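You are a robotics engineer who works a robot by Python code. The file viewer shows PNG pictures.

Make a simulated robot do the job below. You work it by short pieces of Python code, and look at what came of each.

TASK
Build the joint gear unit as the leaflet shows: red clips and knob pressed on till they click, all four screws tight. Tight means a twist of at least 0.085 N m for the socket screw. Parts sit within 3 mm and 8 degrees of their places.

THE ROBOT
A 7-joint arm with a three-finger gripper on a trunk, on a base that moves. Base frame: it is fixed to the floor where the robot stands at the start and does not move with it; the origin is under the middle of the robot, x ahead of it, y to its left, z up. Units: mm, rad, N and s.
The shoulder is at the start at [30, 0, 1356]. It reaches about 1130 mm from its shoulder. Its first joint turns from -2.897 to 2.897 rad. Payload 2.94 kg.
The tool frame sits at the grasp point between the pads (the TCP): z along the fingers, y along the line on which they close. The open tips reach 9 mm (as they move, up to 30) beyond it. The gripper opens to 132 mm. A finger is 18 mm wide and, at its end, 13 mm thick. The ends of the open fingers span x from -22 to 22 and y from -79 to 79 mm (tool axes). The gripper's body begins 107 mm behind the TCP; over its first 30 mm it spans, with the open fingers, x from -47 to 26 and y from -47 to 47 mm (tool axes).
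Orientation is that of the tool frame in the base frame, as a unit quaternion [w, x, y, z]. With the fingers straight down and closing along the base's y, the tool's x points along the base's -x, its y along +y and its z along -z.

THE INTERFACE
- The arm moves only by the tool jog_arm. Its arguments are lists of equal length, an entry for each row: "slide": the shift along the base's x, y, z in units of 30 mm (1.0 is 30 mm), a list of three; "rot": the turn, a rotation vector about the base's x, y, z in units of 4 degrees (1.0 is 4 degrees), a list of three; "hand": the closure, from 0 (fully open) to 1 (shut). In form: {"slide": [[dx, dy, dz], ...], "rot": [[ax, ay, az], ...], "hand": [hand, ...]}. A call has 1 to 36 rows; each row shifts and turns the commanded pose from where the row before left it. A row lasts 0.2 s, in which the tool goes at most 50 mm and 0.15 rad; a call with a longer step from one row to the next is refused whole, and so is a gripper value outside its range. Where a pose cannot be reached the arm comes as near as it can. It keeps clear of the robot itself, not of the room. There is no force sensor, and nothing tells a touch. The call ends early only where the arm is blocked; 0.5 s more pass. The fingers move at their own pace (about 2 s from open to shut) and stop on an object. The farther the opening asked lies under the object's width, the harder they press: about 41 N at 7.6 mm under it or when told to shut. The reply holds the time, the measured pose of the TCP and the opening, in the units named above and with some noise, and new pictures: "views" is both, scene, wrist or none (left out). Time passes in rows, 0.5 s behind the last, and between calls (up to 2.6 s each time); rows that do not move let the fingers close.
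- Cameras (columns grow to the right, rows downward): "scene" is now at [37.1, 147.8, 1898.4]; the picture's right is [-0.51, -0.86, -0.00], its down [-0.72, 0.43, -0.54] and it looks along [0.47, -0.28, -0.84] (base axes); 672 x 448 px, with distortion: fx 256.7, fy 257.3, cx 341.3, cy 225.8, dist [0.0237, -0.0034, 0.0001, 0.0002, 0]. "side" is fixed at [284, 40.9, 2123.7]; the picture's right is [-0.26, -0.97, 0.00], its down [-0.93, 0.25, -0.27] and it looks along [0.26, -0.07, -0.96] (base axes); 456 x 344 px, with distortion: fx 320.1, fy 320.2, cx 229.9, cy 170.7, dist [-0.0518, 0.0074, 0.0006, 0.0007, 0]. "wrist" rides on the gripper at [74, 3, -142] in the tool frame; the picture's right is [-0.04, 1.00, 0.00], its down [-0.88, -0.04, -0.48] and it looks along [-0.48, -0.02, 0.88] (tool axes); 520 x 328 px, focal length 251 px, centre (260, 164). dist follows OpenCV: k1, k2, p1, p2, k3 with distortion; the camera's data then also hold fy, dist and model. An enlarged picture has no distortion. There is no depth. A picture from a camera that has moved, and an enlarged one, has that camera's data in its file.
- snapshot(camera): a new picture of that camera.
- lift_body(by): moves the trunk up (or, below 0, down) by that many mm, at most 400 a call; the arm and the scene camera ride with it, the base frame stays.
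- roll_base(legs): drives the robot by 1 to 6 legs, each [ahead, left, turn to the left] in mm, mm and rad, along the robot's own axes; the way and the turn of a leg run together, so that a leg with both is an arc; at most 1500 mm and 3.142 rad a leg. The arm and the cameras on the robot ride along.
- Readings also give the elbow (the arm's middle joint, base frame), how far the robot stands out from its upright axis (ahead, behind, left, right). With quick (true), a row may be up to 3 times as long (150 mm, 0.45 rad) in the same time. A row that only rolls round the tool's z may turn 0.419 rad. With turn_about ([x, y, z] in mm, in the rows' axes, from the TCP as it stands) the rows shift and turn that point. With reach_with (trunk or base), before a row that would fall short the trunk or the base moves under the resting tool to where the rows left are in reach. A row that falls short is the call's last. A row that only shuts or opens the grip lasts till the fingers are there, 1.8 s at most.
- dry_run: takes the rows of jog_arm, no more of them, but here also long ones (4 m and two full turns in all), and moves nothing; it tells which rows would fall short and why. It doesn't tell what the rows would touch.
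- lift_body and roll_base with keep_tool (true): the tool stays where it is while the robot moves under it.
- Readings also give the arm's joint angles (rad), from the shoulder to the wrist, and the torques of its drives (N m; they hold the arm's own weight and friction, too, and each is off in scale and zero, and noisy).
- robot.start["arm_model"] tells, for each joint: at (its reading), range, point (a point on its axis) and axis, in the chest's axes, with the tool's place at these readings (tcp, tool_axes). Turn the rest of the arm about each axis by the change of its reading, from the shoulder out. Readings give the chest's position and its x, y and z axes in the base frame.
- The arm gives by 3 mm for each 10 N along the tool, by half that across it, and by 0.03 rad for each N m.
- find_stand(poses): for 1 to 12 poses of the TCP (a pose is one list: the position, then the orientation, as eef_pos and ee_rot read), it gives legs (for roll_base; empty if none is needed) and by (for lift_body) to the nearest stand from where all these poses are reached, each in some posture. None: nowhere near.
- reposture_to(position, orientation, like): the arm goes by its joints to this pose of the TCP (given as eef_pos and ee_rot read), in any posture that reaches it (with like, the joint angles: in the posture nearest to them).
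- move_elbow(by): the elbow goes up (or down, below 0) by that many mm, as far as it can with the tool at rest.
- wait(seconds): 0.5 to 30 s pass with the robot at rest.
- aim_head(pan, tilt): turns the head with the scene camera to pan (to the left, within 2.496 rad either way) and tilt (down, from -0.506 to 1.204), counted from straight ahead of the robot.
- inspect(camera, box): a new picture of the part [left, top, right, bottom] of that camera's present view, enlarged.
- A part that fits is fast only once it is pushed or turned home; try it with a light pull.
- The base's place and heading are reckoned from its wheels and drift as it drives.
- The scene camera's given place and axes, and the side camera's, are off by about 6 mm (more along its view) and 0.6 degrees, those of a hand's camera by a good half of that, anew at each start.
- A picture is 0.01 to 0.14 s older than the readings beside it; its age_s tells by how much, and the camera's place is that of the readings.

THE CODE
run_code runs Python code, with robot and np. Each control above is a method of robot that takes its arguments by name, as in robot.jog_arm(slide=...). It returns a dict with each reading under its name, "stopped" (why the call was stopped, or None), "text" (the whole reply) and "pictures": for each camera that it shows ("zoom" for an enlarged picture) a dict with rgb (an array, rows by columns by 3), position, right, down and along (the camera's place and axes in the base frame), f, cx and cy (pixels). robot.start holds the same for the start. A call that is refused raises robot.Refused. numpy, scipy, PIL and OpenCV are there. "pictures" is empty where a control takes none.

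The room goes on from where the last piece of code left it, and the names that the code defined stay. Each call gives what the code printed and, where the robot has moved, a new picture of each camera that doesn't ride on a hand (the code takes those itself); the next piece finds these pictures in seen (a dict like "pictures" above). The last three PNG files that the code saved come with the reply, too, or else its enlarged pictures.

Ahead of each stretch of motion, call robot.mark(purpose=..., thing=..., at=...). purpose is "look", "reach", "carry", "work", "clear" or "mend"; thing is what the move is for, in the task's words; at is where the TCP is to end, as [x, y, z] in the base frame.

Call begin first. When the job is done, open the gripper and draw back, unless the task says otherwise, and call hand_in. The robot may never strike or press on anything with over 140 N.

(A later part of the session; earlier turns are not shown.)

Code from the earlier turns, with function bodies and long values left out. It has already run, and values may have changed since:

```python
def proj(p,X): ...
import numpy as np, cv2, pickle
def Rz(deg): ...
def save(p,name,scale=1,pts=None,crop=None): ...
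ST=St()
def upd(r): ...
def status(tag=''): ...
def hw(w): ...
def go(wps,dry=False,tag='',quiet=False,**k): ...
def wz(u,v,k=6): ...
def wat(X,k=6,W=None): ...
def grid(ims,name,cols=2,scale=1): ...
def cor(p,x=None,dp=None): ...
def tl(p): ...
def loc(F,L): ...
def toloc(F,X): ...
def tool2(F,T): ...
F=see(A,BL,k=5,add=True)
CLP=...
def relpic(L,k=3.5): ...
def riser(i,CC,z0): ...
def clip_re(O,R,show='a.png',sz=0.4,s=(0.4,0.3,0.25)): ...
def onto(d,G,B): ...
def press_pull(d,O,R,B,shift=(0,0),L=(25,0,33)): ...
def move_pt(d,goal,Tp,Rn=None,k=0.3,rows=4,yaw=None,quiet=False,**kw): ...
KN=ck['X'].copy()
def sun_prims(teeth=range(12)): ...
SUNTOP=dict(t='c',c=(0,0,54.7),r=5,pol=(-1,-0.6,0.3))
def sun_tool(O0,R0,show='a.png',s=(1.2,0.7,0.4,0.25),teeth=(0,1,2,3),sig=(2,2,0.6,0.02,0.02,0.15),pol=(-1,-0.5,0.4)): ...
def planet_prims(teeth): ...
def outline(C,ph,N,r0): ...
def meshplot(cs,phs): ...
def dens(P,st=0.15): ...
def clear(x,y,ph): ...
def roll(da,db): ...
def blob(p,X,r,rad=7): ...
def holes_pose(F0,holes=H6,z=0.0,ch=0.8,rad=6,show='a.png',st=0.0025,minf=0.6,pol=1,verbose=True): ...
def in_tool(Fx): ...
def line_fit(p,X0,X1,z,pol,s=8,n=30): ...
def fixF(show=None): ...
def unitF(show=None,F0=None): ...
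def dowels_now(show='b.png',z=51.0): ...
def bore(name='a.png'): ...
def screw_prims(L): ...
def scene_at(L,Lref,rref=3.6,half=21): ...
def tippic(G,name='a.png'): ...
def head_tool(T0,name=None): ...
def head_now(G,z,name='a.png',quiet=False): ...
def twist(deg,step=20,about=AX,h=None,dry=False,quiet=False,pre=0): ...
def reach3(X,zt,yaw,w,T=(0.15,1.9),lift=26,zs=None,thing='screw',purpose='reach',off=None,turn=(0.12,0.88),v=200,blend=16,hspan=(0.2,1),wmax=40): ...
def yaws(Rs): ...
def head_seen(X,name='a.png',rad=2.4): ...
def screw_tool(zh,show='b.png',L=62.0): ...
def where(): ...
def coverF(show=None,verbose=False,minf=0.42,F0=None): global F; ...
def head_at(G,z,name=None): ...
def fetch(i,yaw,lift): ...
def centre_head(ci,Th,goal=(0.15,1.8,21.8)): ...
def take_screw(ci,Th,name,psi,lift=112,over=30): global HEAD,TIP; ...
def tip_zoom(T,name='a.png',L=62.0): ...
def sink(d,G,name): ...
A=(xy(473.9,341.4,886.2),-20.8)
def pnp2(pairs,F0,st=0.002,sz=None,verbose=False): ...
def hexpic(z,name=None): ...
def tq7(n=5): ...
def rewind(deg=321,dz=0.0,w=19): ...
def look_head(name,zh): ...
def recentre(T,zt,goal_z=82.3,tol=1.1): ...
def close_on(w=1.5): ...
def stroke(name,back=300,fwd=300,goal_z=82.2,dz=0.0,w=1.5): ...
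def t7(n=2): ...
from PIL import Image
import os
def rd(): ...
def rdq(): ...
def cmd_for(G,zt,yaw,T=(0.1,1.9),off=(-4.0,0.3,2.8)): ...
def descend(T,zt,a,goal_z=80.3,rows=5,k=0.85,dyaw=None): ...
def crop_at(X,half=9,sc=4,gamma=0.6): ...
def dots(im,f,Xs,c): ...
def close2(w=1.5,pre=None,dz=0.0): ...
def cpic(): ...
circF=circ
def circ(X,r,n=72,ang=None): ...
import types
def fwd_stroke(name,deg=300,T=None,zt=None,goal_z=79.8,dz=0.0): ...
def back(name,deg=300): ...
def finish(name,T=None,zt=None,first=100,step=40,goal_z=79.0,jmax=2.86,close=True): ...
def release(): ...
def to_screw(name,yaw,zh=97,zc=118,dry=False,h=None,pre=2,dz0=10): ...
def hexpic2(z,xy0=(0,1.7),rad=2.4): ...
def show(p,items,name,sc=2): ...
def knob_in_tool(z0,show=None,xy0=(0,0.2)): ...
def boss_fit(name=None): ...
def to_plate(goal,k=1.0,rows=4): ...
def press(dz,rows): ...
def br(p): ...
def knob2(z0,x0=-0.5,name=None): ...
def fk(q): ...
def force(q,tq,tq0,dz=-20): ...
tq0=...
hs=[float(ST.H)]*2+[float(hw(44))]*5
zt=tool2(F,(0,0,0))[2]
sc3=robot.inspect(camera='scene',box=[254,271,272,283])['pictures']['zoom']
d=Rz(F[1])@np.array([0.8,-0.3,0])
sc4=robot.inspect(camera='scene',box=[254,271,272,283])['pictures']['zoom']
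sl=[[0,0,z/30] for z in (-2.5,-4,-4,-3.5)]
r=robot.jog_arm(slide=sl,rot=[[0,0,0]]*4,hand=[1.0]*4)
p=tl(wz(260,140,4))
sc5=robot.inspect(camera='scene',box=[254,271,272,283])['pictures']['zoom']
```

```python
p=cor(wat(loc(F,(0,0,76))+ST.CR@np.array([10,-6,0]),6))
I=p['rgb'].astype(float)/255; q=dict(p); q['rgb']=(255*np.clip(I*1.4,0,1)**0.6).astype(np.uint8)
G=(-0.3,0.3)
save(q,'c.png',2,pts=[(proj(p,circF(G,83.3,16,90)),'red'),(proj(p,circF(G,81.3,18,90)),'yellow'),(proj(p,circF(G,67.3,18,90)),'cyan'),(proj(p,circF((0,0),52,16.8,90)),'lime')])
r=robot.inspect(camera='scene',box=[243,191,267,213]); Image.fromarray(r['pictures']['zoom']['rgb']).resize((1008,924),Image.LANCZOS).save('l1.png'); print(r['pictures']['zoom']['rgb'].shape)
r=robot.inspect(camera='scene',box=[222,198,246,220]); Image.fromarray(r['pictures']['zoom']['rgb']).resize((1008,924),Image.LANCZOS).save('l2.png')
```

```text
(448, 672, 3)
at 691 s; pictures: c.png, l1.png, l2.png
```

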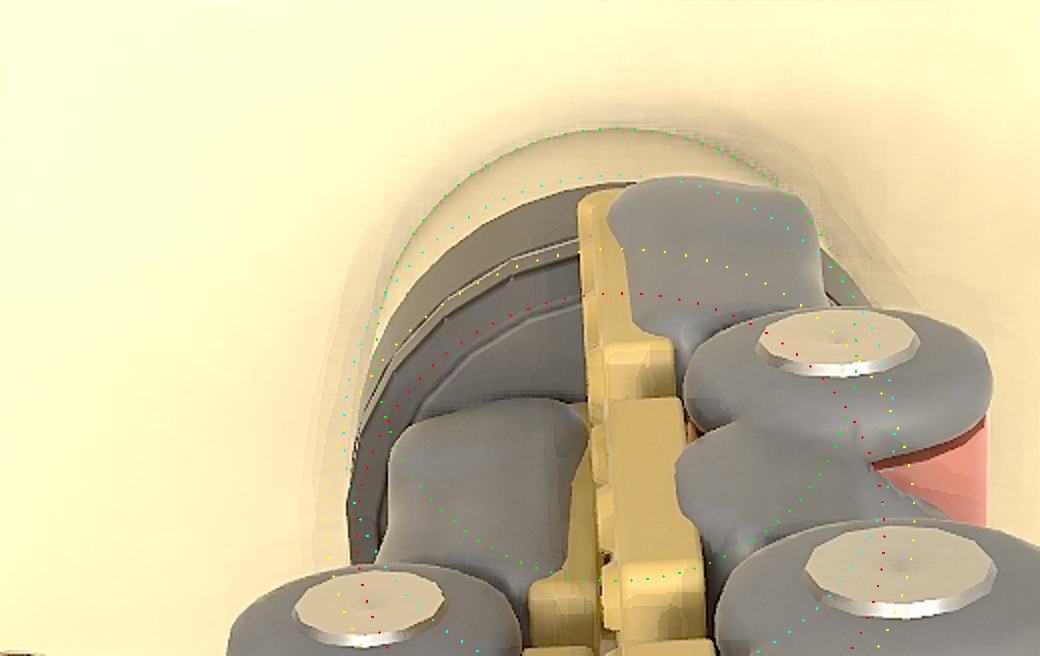

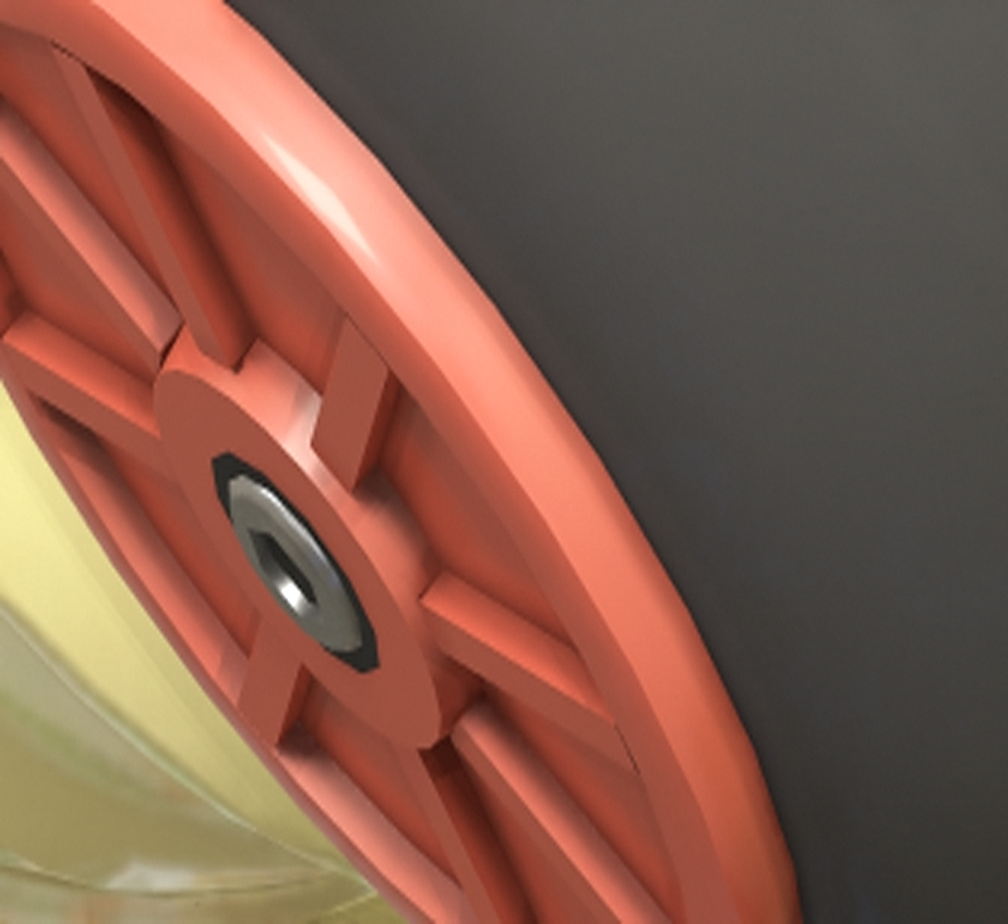

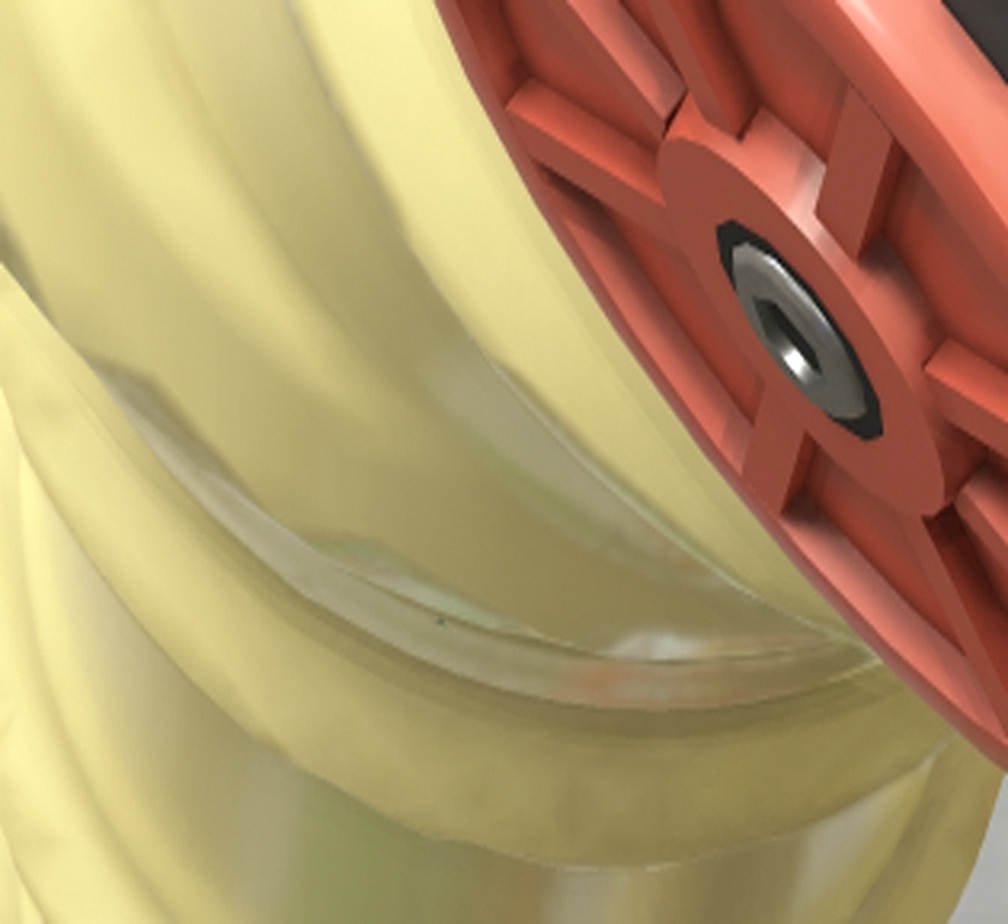

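```python
import json,glob
fs=sorted(glob.glob('pics/*.json'),key=lambda s:int(os.path.basename(s).split('_')[0]))
print(len(fs)); print(open(fs[-1]).read()[:700])
from collections import Counter
print(Counter(os.path.basename(f).split('_')[1] for f in fs))
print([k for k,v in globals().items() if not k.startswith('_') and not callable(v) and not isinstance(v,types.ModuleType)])
```

```text
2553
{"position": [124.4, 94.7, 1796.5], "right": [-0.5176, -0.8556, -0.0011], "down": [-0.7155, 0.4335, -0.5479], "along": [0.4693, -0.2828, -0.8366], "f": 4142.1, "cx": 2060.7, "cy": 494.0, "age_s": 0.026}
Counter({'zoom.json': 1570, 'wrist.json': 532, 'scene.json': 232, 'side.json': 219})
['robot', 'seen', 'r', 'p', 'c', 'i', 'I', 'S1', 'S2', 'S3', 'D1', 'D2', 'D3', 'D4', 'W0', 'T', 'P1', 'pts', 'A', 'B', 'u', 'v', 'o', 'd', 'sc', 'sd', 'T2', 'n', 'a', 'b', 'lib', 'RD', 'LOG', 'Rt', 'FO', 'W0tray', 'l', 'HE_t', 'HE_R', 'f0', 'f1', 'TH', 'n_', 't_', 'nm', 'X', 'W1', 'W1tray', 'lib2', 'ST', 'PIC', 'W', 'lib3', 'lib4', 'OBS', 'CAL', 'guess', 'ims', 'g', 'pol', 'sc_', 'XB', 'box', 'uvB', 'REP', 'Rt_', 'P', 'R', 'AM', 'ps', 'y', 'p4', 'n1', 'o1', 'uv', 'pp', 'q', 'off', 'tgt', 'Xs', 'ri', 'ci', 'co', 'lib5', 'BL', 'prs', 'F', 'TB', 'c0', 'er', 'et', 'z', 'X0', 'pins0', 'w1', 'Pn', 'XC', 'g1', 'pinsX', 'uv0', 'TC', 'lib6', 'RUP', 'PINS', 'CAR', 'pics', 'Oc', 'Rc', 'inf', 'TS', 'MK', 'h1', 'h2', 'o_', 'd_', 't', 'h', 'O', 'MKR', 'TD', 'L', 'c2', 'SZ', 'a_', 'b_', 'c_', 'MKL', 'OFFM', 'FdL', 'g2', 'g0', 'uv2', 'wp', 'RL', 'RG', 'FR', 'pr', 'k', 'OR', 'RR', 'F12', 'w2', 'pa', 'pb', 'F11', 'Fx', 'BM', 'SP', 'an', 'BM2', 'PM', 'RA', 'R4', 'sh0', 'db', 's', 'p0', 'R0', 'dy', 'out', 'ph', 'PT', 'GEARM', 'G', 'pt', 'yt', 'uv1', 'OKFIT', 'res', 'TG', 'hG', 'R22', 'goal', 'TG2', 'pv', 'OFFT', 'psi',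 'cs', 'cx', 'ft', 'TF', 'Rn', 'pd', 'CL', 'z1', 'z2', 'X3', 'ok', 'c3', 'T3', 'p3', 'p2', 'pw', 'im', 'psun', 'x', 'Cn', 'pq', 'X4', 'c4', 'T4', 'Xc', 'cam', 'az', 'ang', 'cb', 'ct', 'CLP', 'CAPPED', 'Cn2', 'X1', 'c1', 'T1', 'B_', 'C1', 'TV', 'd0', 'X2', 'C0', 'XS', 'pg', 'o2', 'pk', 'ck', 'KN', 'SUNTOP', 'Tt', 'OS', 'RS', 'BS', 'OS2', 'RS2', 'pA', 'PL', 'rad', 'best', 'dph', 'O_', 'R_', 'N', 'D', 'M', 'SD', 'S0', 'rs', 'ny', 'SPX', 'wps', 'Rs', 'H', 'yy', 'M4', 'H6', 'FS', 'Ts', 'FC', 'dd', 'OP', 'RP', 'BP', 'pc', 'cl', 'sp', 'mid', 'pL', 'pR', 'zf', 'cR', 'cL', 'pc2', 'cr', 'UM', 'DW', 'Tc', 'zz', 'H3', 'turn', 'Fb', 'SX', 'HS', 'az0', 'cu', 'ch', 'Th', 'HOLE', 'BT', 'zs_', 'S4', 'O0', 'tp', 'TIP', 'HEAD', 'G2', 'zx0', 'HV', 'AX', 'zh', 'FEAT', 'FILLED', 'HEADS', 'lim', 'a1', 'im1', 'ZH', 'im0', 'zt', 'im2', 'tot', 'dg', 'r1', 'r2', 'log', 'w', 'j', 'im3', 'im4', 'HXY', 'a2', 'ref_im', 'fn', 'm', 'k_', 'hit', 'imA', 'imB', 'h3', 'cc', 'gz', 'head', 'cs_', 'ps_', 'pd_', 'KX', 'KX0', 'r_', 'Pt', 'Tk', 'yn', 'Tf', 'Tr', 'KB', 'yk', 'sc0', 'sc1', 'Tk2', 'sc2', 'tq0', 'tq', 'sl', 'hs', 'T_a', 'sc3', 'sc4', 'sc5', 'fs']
at 691 s; pictures: none, as the robot has not moved
```

```python
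rows=[]
for f in fs:
    if 'wrist' in f:
        j=json.load(open(f)); n=int(os.path.basename(f).split('_')[0])
        Rc_=np.array([j['right'],j['down'],j['along']]).T
        Rtc=np.array([[-0.04,1.0,0.0],[-0.88,-0.04,-0.48],[-0.48,-0.02,0.88]]).T
        Rt_=Rc_@np.linalg.inv(Rtc); P_=np.array(j['position'])-Rt_@np.array([74,3,-142])
        L_=toloc(A,P_)
        if not rows or np.linalg.norm(rows[-1][1]-L_)>0.05: rows.append((n,L_))
for n,L_ in rows:
    if np.hypot(L_[0],L_[1])<32 and L_[2]<100: print(n,L_.round(1))
print(CLP if len(str(CLP))<500 else '',KN,SUNTOP)
```

```text
120 [-0.2 -5.8 51.1]
128 [-3.1 -1.9 44. ]
140 [-1.2 -1.1 44.2]
147 [-0.2 -1.3 40.8]
154 [ 0.3 -2.1 31.5]
163 [-0.5 -0.7 32.8]
204 [-0.9 -1.5 60.9]
219 [ 2.1 -0.9 49.6]
226 [ 0.2 -1.4 43.6]
232 [ 0.9 -0.2 31.6]
244 [ 0.9 -0.4 29.8]
409 [-0.6 -2.3 83.9]
431 [-0.3 -1.7 70.4]
439 [-0.1 -1.7 58.1]
454 [ 0.8 -1.7 17.8]
469 [-1.5 -1.  14.3]
484 [ 1.  -0.  15.8]
499 [ 0.6  0.5 16.1]
514 [-0.9 -1.3 16.1]
529 [ 0.  -1.  15.3]
587 [ -1.7 -31.3  99.8]
603 [ -2.4 -31.   86.7]
611 [ -1.4 -29.2  87.6]
617 [ -1.  -28.2  69.7]
626 [ -0.1 -27.9  55.8]
634 [ -0.5 -28.7  56.7]
653 [-29.9  -2.1  89.9]
665 [-30.4  -1.6  87.3]
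671 [-29.   -1.   86.1]
677 [-28.3  -1.2  85.1]
683 [-28.8   0.2  68.5]
691 [-27.4  -0.2  54. ]
699 [-27.3  -0.4  53.5]
718 [23.5 -4.4 92.8]
732 [26.9 -2.2 88.8]
739 [27.  -2.3 88.8]
745 [27.1 -3.8 87.2]
751 [25.4 -2.9 87.7]
757 [25.6 -2.7 70.5]
765 [26.1 -1.9 56.7]
772 [24.1 -1.9 56.4]
790 [ 0.2 24.1 93.7]
804 [ 0.1 20.7 87.9]
810 [ 1.1 23.2 70.5]
818 [-0.4 22.  57.4]
825 [-0.6 21.4 57.4]
861 [ -3.4 -30.1  88.1]
875 [ -1.5 -30.6  76.3]
882 [ -2.5 -30.8  63.8]
891 [ -2.5 -28.6  63.5]
901 [ -3.  -28.5  67.6]
912 [ -4.2 -28.9  65.6]
943 [30.5  1.9 82.1]
958 [29.7 -0.6 75.4]
964 [30.6 -0.3 74.3]
970 [30.2 -0.7 66.4]
990 [30.4 -0.3 67.3]
1001 [30.4 -0.2 62.8]
1030 [ 6.7 21.4 82. ]
1044 [ 5.6 20.4 75.4]
1050 [ 7.1 19.7 67.4]
1059 [ 6.5 21.  66.4]
1068 [ 6.2 19.8 72.9]
1080 [ 6.  19.9 72.8]
1091 [-0.5 23.6 64.2]
1097 [-0.6 24.6 64.6]
1103 [-0.4 22.3 67.2]
1113 [-0.9 24.4 63.3]
1150 [-28.2  -7.   75.4]
1161 [-30.4  -6.3  73.5]
1167 [-30.8  -5.9  64.9]
1176 [-30.9  -5.8  62.7]
1185 [-30.7  -7.5  66.2]
1198 [-31.5  -5.5  63.4]
1254 [ 0.8 -3.4 98.2]
1261 [-0.1 -5.1 92.3]
1270 [-0.8 -3.8 84.9]
1279 [-0.5 -5.  82.6]
1336 [-4.  -3.9 79.7]
1357 [ 2.1  0.5 73.1]
1367 [ 0.3  0.4 70.8]
1374 [ 0.6  1.5 62.8]
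1380 [ 0.7  0.7 39.7]
1394 [ 0.5  0.4 39.7]
1403 [ 0.5 -0.1 39.3]
1466 [-2.1 -2.3 90.8]
1473 [-2.3  1.  84.1]
1484 [-1.5  0.8 82.3]
2639 [-1.6  1.1 96.9]
2650 [-1.4  1.6 94.7]
2664 [-1.7  1.4 92.2]
2685 [-2.7  0.8 94.7]
 [ 633.43 -705.37  880.5 ] {'t': 'c', 'c': (0, 0, 54.7), 'r': 5, 'pol': (-1, -0.6, 0.3)}
at 691 s; pictures: none, as the robot has not moved
```

```python
robot.mark(purpose='reach',thing='knob',at=[float(x) for x in loc(A,(0,0,95))])
sl=[[0,0,z/30] for z in (4,8,9,6)]+[[0,0,0]]
r=robot.jog_arm(slide=sl,rot=[[0,0,0]]*5,hand=[1.0]*4+[float(hw(44))]); upd(r); ST.C=ST.C+np.array([0,0,27.0]); ST.H=hw(44); status()
coverF(); Pp=tool2(F,(0,0,0)); print('TCP',Pp.round(2))
T_b=knob2(Pp[2]-83.6+0.7,name='c.png')
print([ (m_['t'],m_.get('c'),m_.get('r')) for m_ in SUNTOP] if isinstance(SUNTOP,list) else '')
for nm_ in ('GEARM','RG','SP','SZ'):
    print(nm_,str(globals()[nm_])[:300])
```

```text
 t=693.3 p=[ 560.   153.8 1000.2] err=[-4.18  0.11  2.74] yaw=-49.80 (cmd -50.00) tilt=[0.15 0.06] w=43.7 tq=[-0.88, -24.67, -21.67, -7.72, 0.08, -0.01, -0.28] q=[-0.452, 0.143, 0.674, 1.756, 0.005, 0.562, 1.307] trunk=-320.0
frame [472.59 340.8  885.65] -20.87 ['dL', 'hNR', 'hNL', 'hFR'] off [-1.89  0.21  3.61]
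TCP [ -1.34  -0.24 114.87]
knob top in tool [-0.32  1.09 30.45] frac 1.00 top in plate [-0.55  0.65 84.41]

GEARM [{'t': 'c', 'c': (0, 0, 0), 'r': 8.5, 'pol': -1}, {'t': 'c', 'c': (0, 0, 0), 'r': 5.1}, {'t': 'c', 'c': (0, 0, -0.8), 'r': 4.3, 'pol': 1}]
RG (array([877.73, 299.73, 895.02]), np.float64(-20.89915508123384))
SP [(-66, -62, -18), (-66, 62, -18), (30, -40, 15), (30, 40, 15), (15, 0, 39)]
SZ {'position': array([ 148.6,  116.5, 1798.3]), 'right': array([-0.51, -0.86,  0.  ]), 'down': array([-0.72,  0.43, -0.55]), 'along': array([ 0.47, -0.28, -0.84]), 'f': 1540.6, 'cx': 660.6, 'cy': -90.6, 'age_s': 0.05, 'rgb': array([[[131, 130, 128],
        [128, 128, 125],
        [120, 121, 118],
at 693 s; pictures: scene, side, c.png
```

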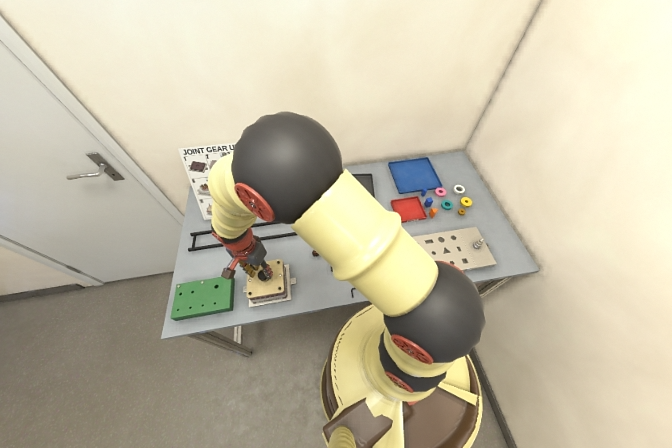

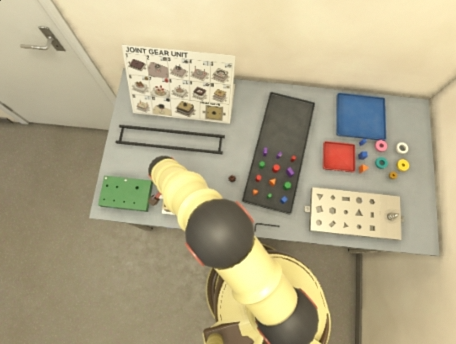

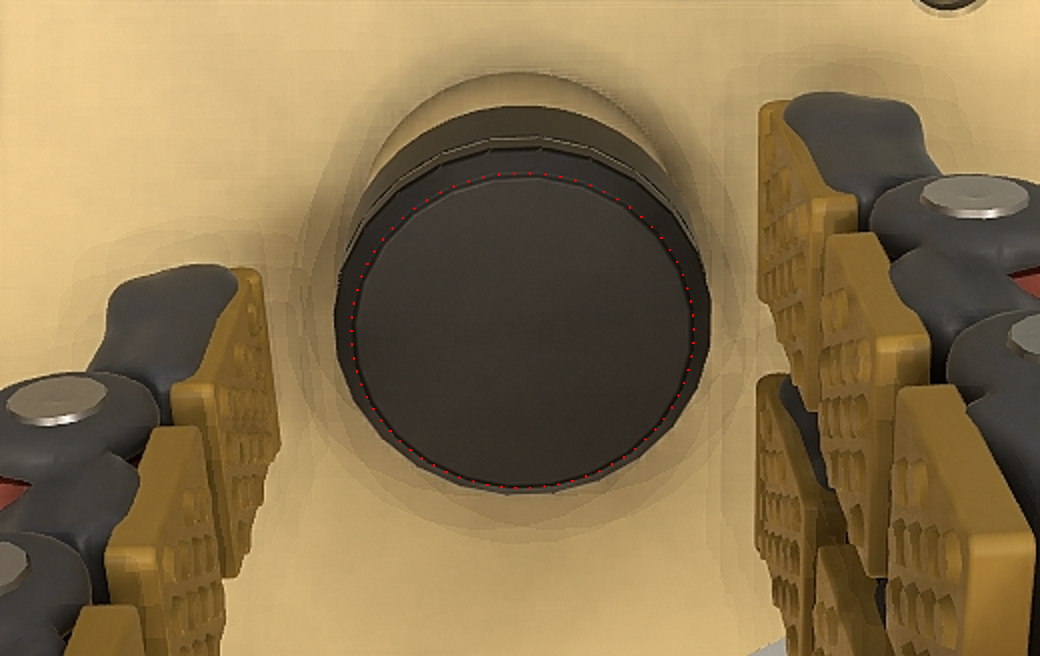

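```python
e=np.array([T_b[0]+0.4,T_b[1]-0.65,0])
go([ST.C+0.7*(ST.CR@e)+np.array([0,0,-19.0])],R=ST.CR,minrows=4,v=45)
robot.mark(purpose='work',thing='knob',at=[float(x) for x in loc(A,(0,0,112))])
r=robot.jog_arm(slide=[[0,0,0]],rot=[[0,0,0]],hand=[float(hw(27))]); upd(r); ST.H=hw(27); status('closed')
def state(z0=11.5):
    r=ST.r; fz=force(r['joint angles'],r['joint torques'],tq0+np.array([0,0.3,0,0,0,0]))
    coverF(); Pp=tool2(F,(0,0,0)); T=knob2(z0+0.7,name='c.png')
    print('   force',fz,'TCP',Pp.round(2),'cmd z %.1f'%ST.C[2]); return fz,Pp,T
fz,P0_,T0_=state()
```

```text
t=694.6 p=[562.2 152.8 980.7] err=[-2.19 -1.13  2.24] yaw=-49.69 (cmd -50.00) tilt=[0.15 0.06] w=43.7 tq=[-0.81, -25.41, -21.72, -8.13, 0.06, -0.06, -0.28] q=[-0.452, 0.175, 0.693, 1.744, 0.005, 0.524, 1.307] trunk=-320.0
closed t=696.1 p=[562.3 152.8 981.1] err=[-2.09 -1.13  2.64] yaw=-49.69 (cmd -50.00) tilt=[0. 0.] w=34.9 tq=[-0.29, -26.1, -22.79, -7.65, 0.12, 0.02, -0.3] q=[-0.454, 0.175, 0.691, 1.744, 0.002, 0.527, 1.311] trunk=-320.0
frame [473.93 340.7  886.22] -20.81 ['dL', 'hFL', 'hNR', 'hNL', 'hFR'] off [-2.28  0.39  2.53]
knob top in tool [-0.36  0.64 10.38] frac 0.96 top in plate [-1.02  0.29 84.41]
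   force [-0.2 -0.3  1.1] TCP [-1.63 -0.1  94.79] cmd z 978.5
at 696 s; pictures: scene, side, c.png
```

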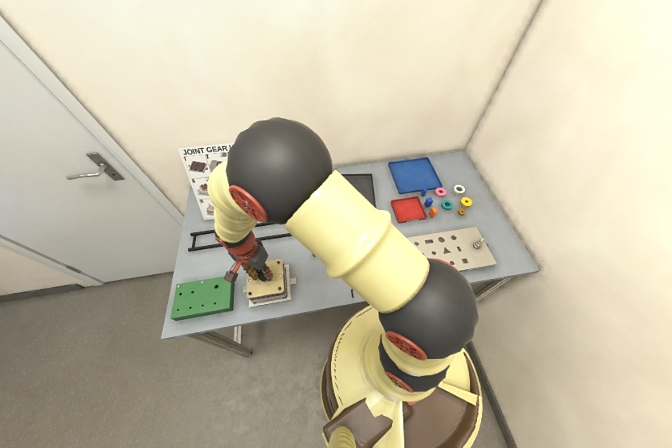

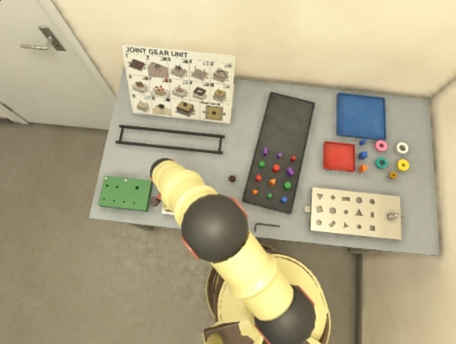

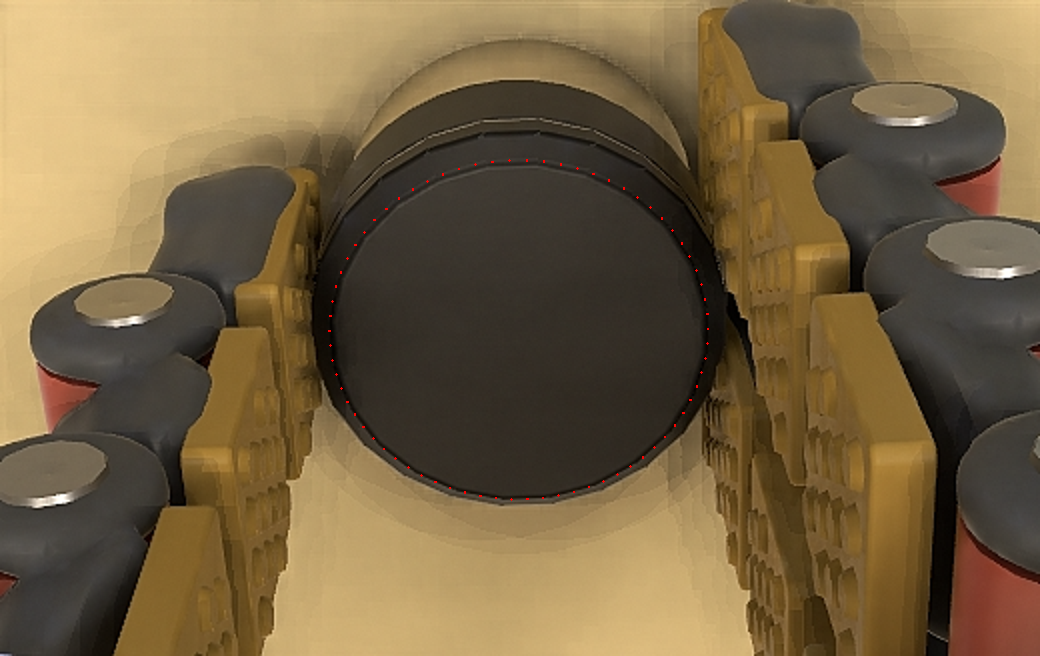

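```python
C_seat=ST.C.copy(); dxy=Rz(F[1])@np.array([0.7,-0.2,0])
tot=0
for dz in (8,6,3,3):
    go([ST.C+np.array([0,0,dz])+(dxy if tot==0 else 0)],R=ST.CR,minrows=max(2,int(dz/2.5)),v=20); tot+=dz
    fz,Pp,T=state(10.4); print('== cmd lift',tot,'true lift %.1f'%(Pp[2]-T[2]-84.41))
    if fz[2]>4.0 or tot-(Pp[2]-P0_[2])>2.6: break
sc6=robot.inspect(camera='scene',box=[254,269,272,281])['pictures']['zoom']; br(sc6).save('b.png')
```

```text
t=697.1 p=[563.9 152.3 988.6] err=[-1.07 -1.2   2.14] yaw=-49.69 (cmd -50.00) tilt=[-0.06  0.15] w=34.9 tq=[-0.81, -25.98, -23.46, -9.32, -0.19, -0.19, -0.24] q=[-0.45, 0.168, 0.682, 1.742, 0.005, 0.548, 1.304] trunk=-320.0
frame [473.97 340.71 885.99] -20.78 ['dL', 'hFL', 'hNR', 'hNL', 'hFR'] off [-1.04  0.07  2.21]
knob top in tool [-0.37  0.64 10.39] frac 0.93 top in plate [ 0.75  0.74 92.07]
   force [ 1.2 -0.5  1.6] TCP [  0.16   0.37 102.47] cmd z 986.5
== cmd lift 8 true lift 7.7
 t=697.8 p=[563.1 151.9 994.1] err=[-1.87 -1.6   1.64] yaw=-49.69 (cmd -50.00) tilt=[0. 0.] w=34.9 tq=[-1.35, -24.79, -22.11, -8.64, 0.03, 0.12, -0.27] q=[-0.45, 0.155, 0.679, 1.751, 0.002, 0.552, 1.307] trunk=-320.0
frame [473.63 340.57 885.91] -20.80 ['dL', 'hFL', 'hNR', 'hNL', 'hFR'] off [-2.11 -0.3   1.99]
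knob top in tool [-0.35  0.64 10.36] frac 0.94 top in plate [ 0.29 -0.26 97.88]
   force [-0.3  0.3 -0. ] TCP [ -0.32  -0.66 108.24] cmd z 992.5
== cmd lift 14 true lift 13.5
 t=698.5 p=[562.7 152.3 998.2] err=[-2.27 -1.2   2.74] yaw=-49.69 (cmd -50.00) tilt=[0. 0.] w=34.9 tq=[-1.14, -25.28, -22.53, -8.62, 0.03, 0.12, -0.27] q=[-0.452, 0.152, 0.674, 1.751, 0.002, 0.56, 1.309] trunk=-320.0
frame [473.26 340.12 886.23] -20.77 ['dL', 'hFL', 'hNR', 'hNL', 'hFR'] off [-1.07  0.55  2.74]
knob top in tool [-0.35  0.64 10.37] frac 0.93 top in plate [  0.39   1.06 101.63]
   force [-0.3  0.1  0.8] TCP [ -0.2    0.68 112.  ] cmd z 995.5
== cmd lift 17 true lift 17.2
 t=699.5 p=[ 563.5  153.  1000.7] err=[-1.47 -0.5   2.24] yaw=-49.69 (cmd -50.00) tilt=[-0.06  0.15] w=34.9 tq=[-0.58, -25.31, -22.68, -8.82, -0.05, 0.01, -0.28] q=[-0.452, 0.15, 0.672, 1.751, 0.002, 0.567, 1.309] trunk=-320.0
frame [474.13 340.41 886.49] -20.79 ['dL', 'hFL', 'hNR', 'hNL', 'hFR'] off [-1.03  0.79  2.32]
knob top in tool [-0.36  0.64 10.39] frac 0.93 top in plate [  0.25   1.24 104.18]
   force [ 0.4 -0.4  0.7] TCP [ -0.35   0.88 114.57] cmd z 998.5
== cmd lift 20 true lift 19.8
at 700 s; pictures: scene, side, c.png, b.png
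```

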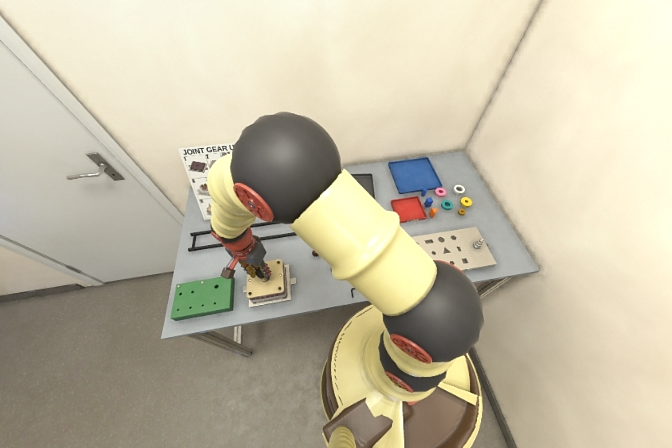

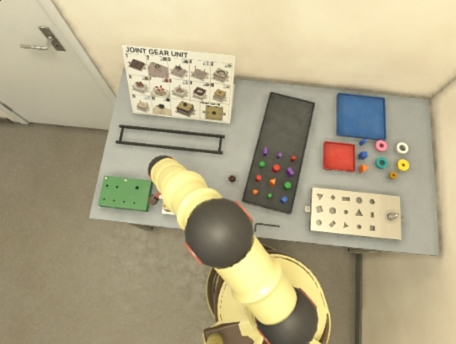

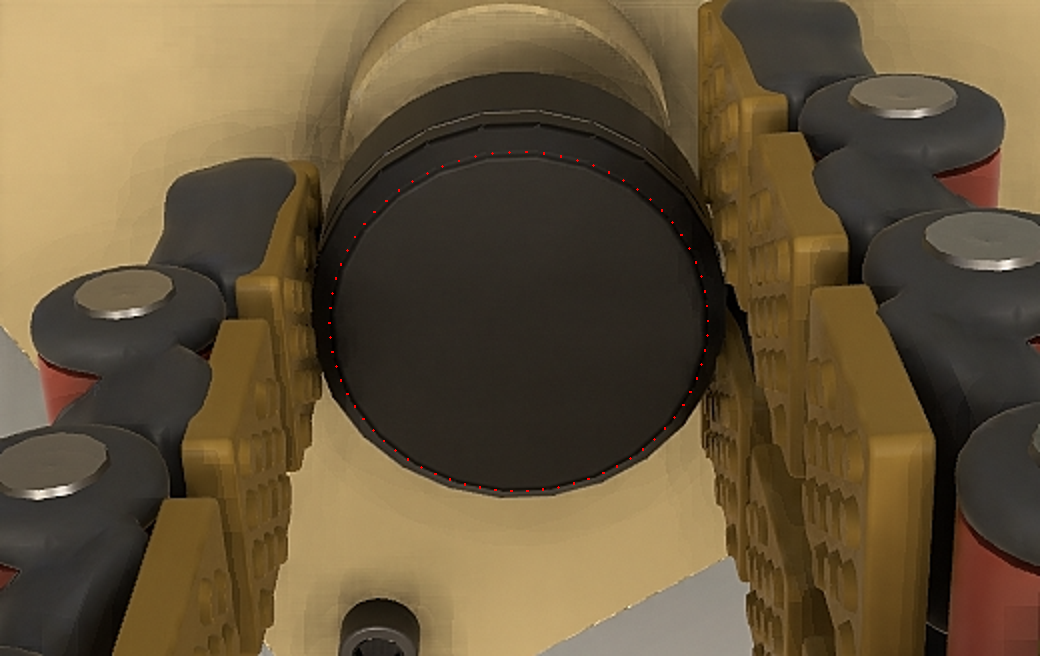

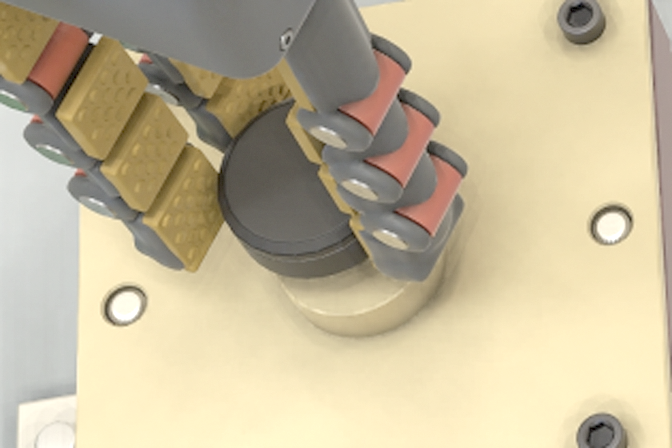

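```python
for dz in (4,4,4,5):
    go([ST.C+np.array([0,0,dz])],R=ST.CR,minrows=2,v=20); tot+=dz
    fz,Pp,T=state(10.4); print('== cmd lift',tot,'true lift %.1f'%(Pp[2]-T[2]-84.41))
    if fz[2]>4.0 or tot-(Pp[2]-P0_[2])>2.2: break
sc6=robot.inspect(camera='scene',box=[254,268,272,280])['pictures']['zoom']; br(sc6).resize((1008,672),Image.LANCZOS).save('b.png')
p=tl(wz(258,122,5)); save(p,'a.png',2)
```

```text
t=700.2 p=[ 562.2  151.9 1003.2] err=[-2.77 -1.6   0.74] yaw=-49.69 (cmd -50.00) tilt=[-0.1   0.05] w=34.9 tq=[-1.37, -25.51, -22.2, -8.61, 0.0, -0.23, -0.27] q=[-0.454, 0.145, 0.668, 1.752, 0.002, 0.574, 1.311] trunk=-320.0
frame [473.48 339.31 885.74] -20.75 ['dL', 'hFL', 'hNR', 'hNL', 'hFR'] off [-0.95  0.86  1.83]
knob top in tool [-0.36  0.63 10.39] frac 0.94 top in plate [  0.25   1.33 107.69]
   force [ 0.6  0.6 -0.5] TCP [ -0.35   0.99 118.08] cmd z 1002.5
== cmd lift 24 true lift 23.3
 t=700.9 p=[ 564.   152.8 1009.8] err=[-0.97 -0.7   3.34] yaw=-49.69 (cmd -50.00) tilt=[0. 0.] w=34.9 tq=[-0.72, -24.12, -21.93, -8.06, 0.02, 0.09, -0.27] q=[-0.45, 0.136, 0.663, 1.756, 0.003, 0.583, 1.307] trunk=-320.0
frame [474.05 341.22 885.46] -20.79 ['dL', 'hFL', 'hNR', 'hNL', 'hFR'] off [-1.14 -0.25  3.34]
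knob top in tool [-0.35  0.63 10.4 ] frac 0.94 top in plate [  0.92   0.46 113.19]
   force [-0.  -0.2 -1.2] TCP [  0.32   0.07 123.59] cmd z 1006.5
== cmd lift 28 true lift 28.8
 t=701.7 p=[ 563.6  152.2 1013.4] err=[-1.37 -1.3   2.94] yaw=-49.69 (cmd -50.00) tilt=[0. 0.] w=34.9 tq=[-1.02, -24.27, -22.42, -9.17, 0.16, 0.11, -0.32] q=[-0.45, 0.129, 0.66, 1.758, 0.002, 0.592, 1.307] trunk=-320.0
frame [473.17 340.54 885.39] -20.78 ['dL', 'hFL', 'hNR', 'hNL', 'hFR'] off [-1.3  -0.42  3.54]
knob top in tool [-0.35  0.62 10.39] frac 0.96 top in plate [  0.92   0.21 117.4 ]
   force [-0.1  0.6  0. ] TCP [  0.33  -0.16 127.79] cmd z 1010.5
== cmd lift 32 true lift 33.0
 t=702.7 p=[ 563.   151.8 1017.3] err=[-1.97 -1.7   1.84] yaw=-49.69 (cmd -50.00) tilt=[0.05 0.1 ] w=34.9 tq=[-0.56, -25.13, -21.57, -8.57, 0.05, -0.03, -0.31] q=[-0.45, 0.124, 0.656, 1.759, 0.003, 0.599, 1.307] trunk=-320.0
frame [473.02 339.9  886.53] -20.74 ['dL', 'hFL', 'hNR', 'hNL', 'hFR'] off [-1.23  0.07  2.1 ]
knob top in tool [-0.36  0.63 10.41] frac 0.93 top in plate [  0.62   0.61 120.94]
   force [ 0.3 -0.  -0.8] TCP [  0.03   0.24 131.36] cmd z 1015.5
== cmd lift 37 true lift 36.5
at 703 s; pictures: scene, side, c.png, b.png, a.png
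```

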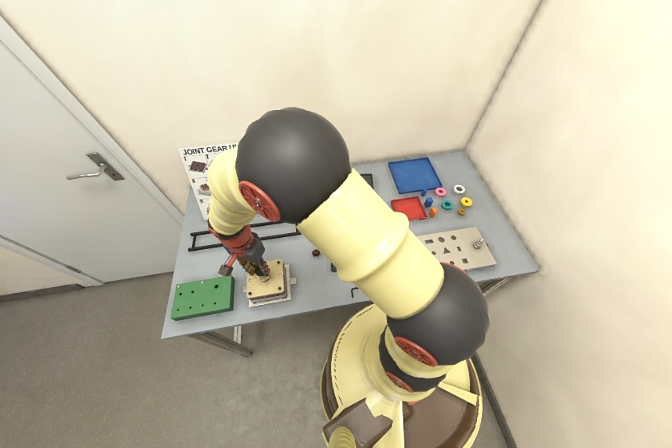

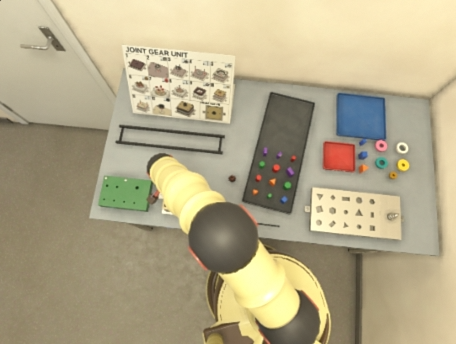

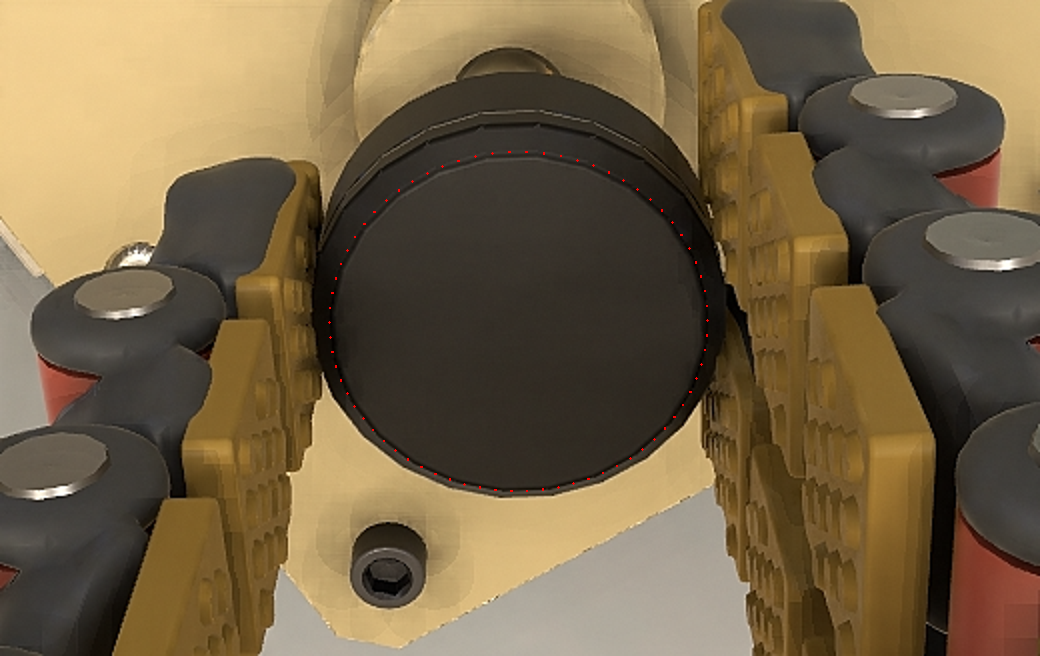

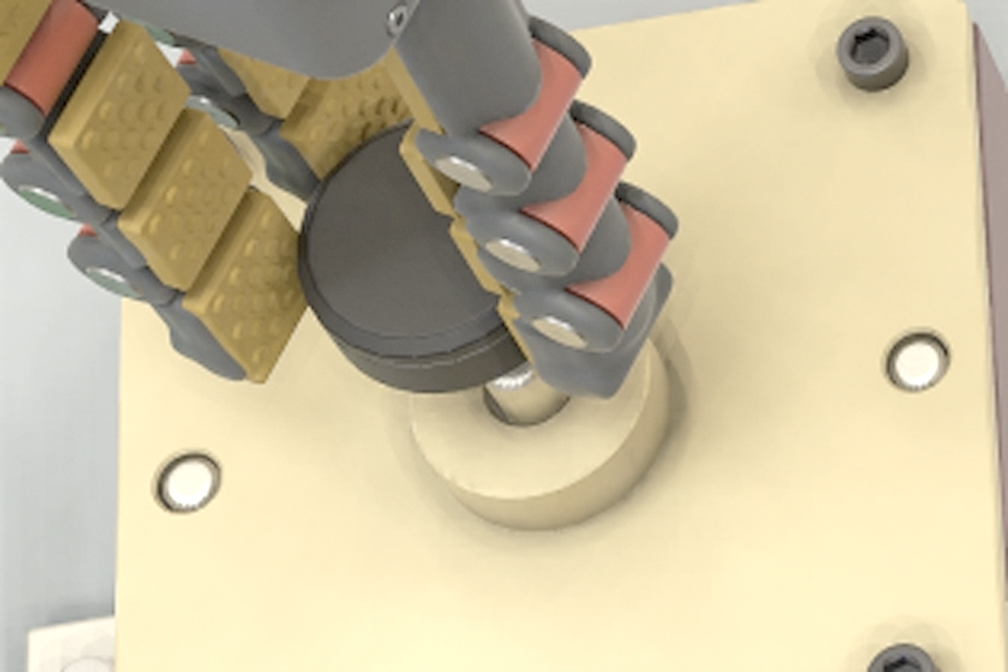

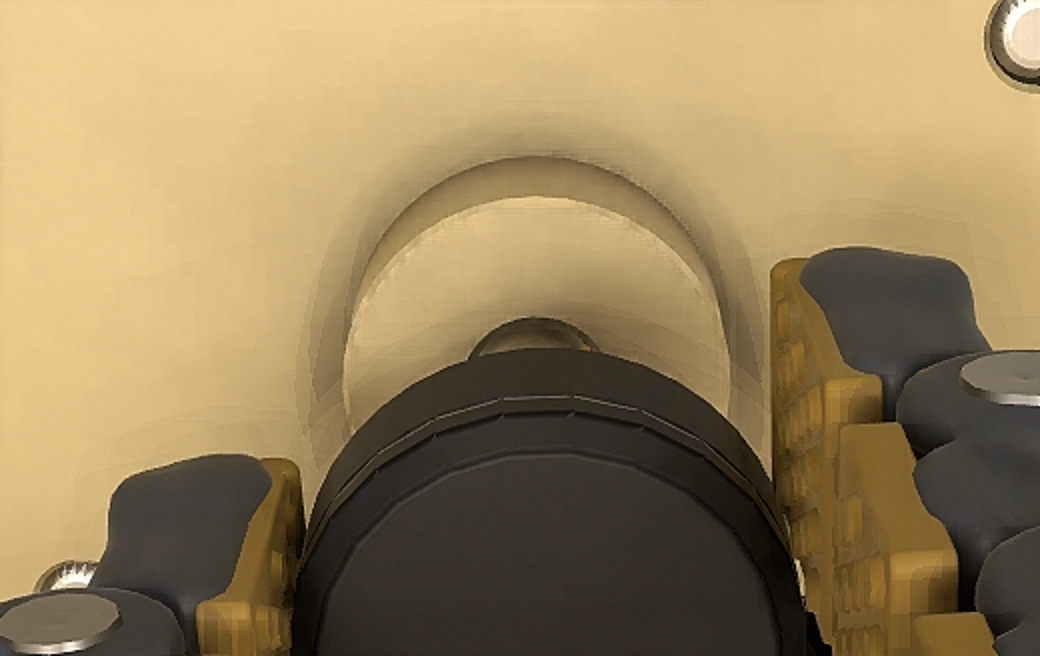

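```python
def scene_reg(p):
    # register a scene zoom to the plate frame by the two dowel holes, the boss and visible heads (2-D shift of the picture)
    Fm=A; sh=[]
    return p
sc7=robot.inspect(camera='scene',box=[254,269,272,281])['pictures']['zoom']
def circA(G,z,r,n=48):
    t=np.linspace(0,2*np.pi,n,endpoint=False); return np.array([loc(A,(G[0]+r*np.cos(a),G[1]+r*np.sin(a),z)) for a in t])
print(sc7['f'],sc7['rgb'].shape)
im=br(sc7).resize((1344,896),Image.LANCZOS); im.save('b.png')
for nm,L in dict(dL=(0,52,52),dR=(0,-52,52),boss=(0,0,66.3),shaft=(0,0,77.7),hNR=(-49,-49,58),hFR=(49,-49,58)).items(): print(nm,(proj(sc7,loc(A,L))[0]*2+0.5).round(1))
```

```text
4142.1 (448, 672, 3)
dL [217.  614.6]
dR [1184.6  453.3]
boss [670.7 483.4]
shaft [643.9 442.5]
hNR [1168.   865.7]
hFR [1125.1   32.1]
at 703 s; pictures: b.png
```

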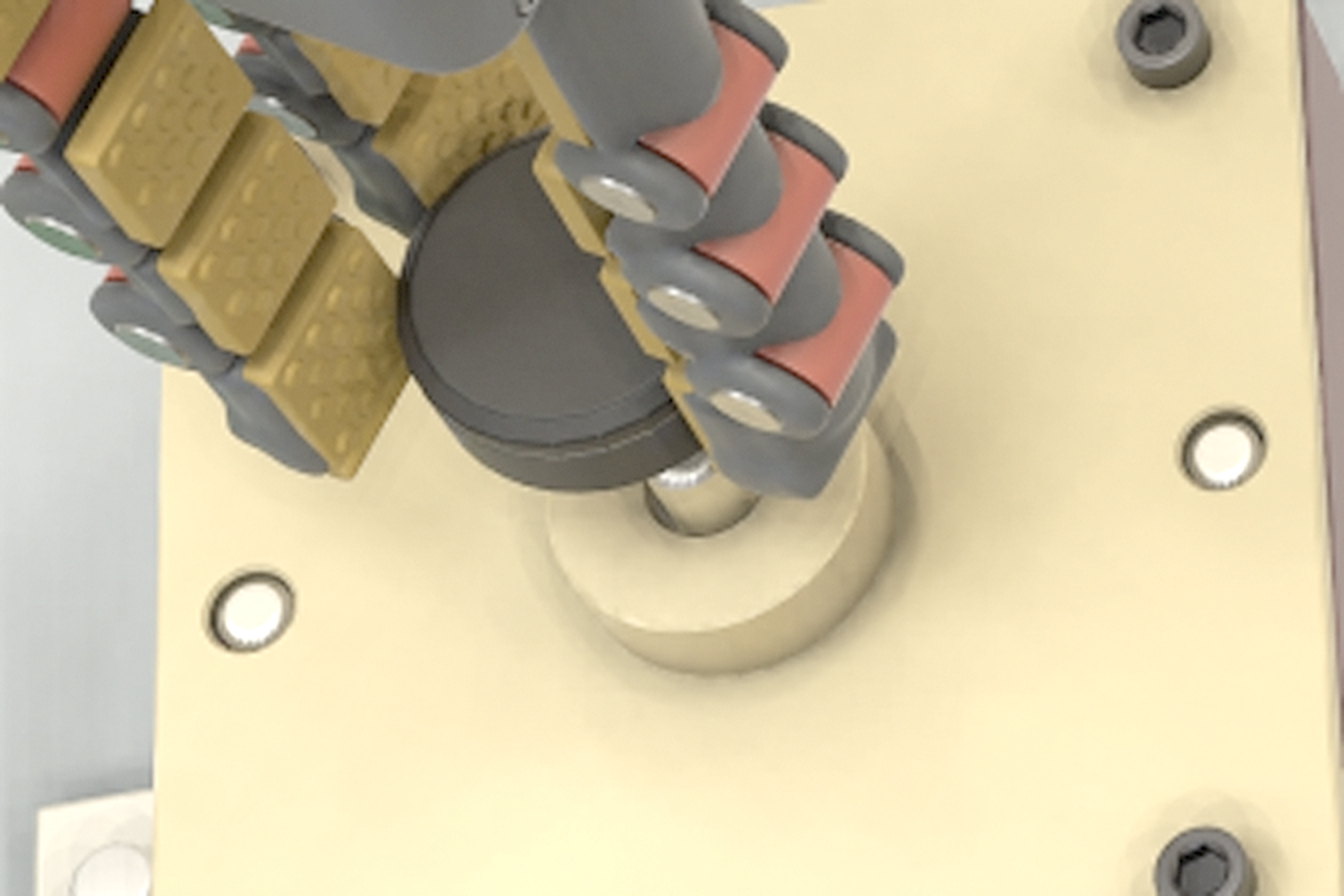

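```python
robot.mark(purpose='mend',thing='knob',at=[float(x) for x in loc(A,(0,0,95))])
KT=np.array([-0.36,0.63,10.4])
def to_top(goal,k=0.7,rows=4,v=40):
    B=tool2(F,KT); e=np.array(goal)-B; d=Rz(F[1])@np.array([k*e[0],k*e[1],e[2]])
    go([ST.C+d],R=ST.CR,minrows=rows,v=v)
    return state(10.4)
fz,Pp,T=to_top((0,0,97.0),k=0.7,rows=5)
B=tool2(F,T)
if np.hypot(B[0],B[1])<1.3:
    fz,Pp,T=to_top((0,0,88.0),k=0.4,rows=4,v=15)
```

```text
t=704.0 p=[562.8 151.3 992.8] err=[-1.61 -1.95  1.3 ] yaw=-49.69 (cmd -50.00) tilt=[-0.06  0.15] w=34.9 tq=[-0.76, -25.91, -22.34, -8.03, 0.1, -0.03, -0.26] q=[-0.449, 0.154, 0.679, 1.751, 0.003, 0.555, 1.306] trunk=-320.0
frame [474.09 341.14 885.09] -20.76 ['dL', 'hFL', 'hNR', 'hNL', 'hFR'] off [-1.73 -0.88  3.13]
knob top in tool [-0.35  0.63 10.39] frac 0.94 top in plate [ 0.5  -0.85 98.04]
   force [-0.1  0.2  0.4] TCP [ -0.08  -1.22 108.43] cmd z 991.5
 t=705.4 p=[564.5 153.4 984.1] err=[ 0.16 -0.24  2.63] yaw=-49.69 (cmd -50.00) tilt=[0.05 0.1 ] w=34.9 tq=[-1.37, -25.92, -21.7, -7.69, 0.07, -0.07, -0.29] q=[-0.452, 0.173, 0.688, 1.742, 0.003, 0.536, 1.309] trunk=-320.0
frame [474.78 340.8  885.86] -20.80 ['dL', 'hFL', 'hNR', 'hNL', 'hFR'] off [-0.76  0.25  3.03]
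knob top in tool [-0.36  0.63 10.41] frac 0.92 top in plate [ 0.19  0.98 87.89]
   force [-0.2  0.5 -0.5] TCP [-0.41  0.6  98.3 ] cmd z 981.5
at 706 s; pictures: scene, side, c.png
```

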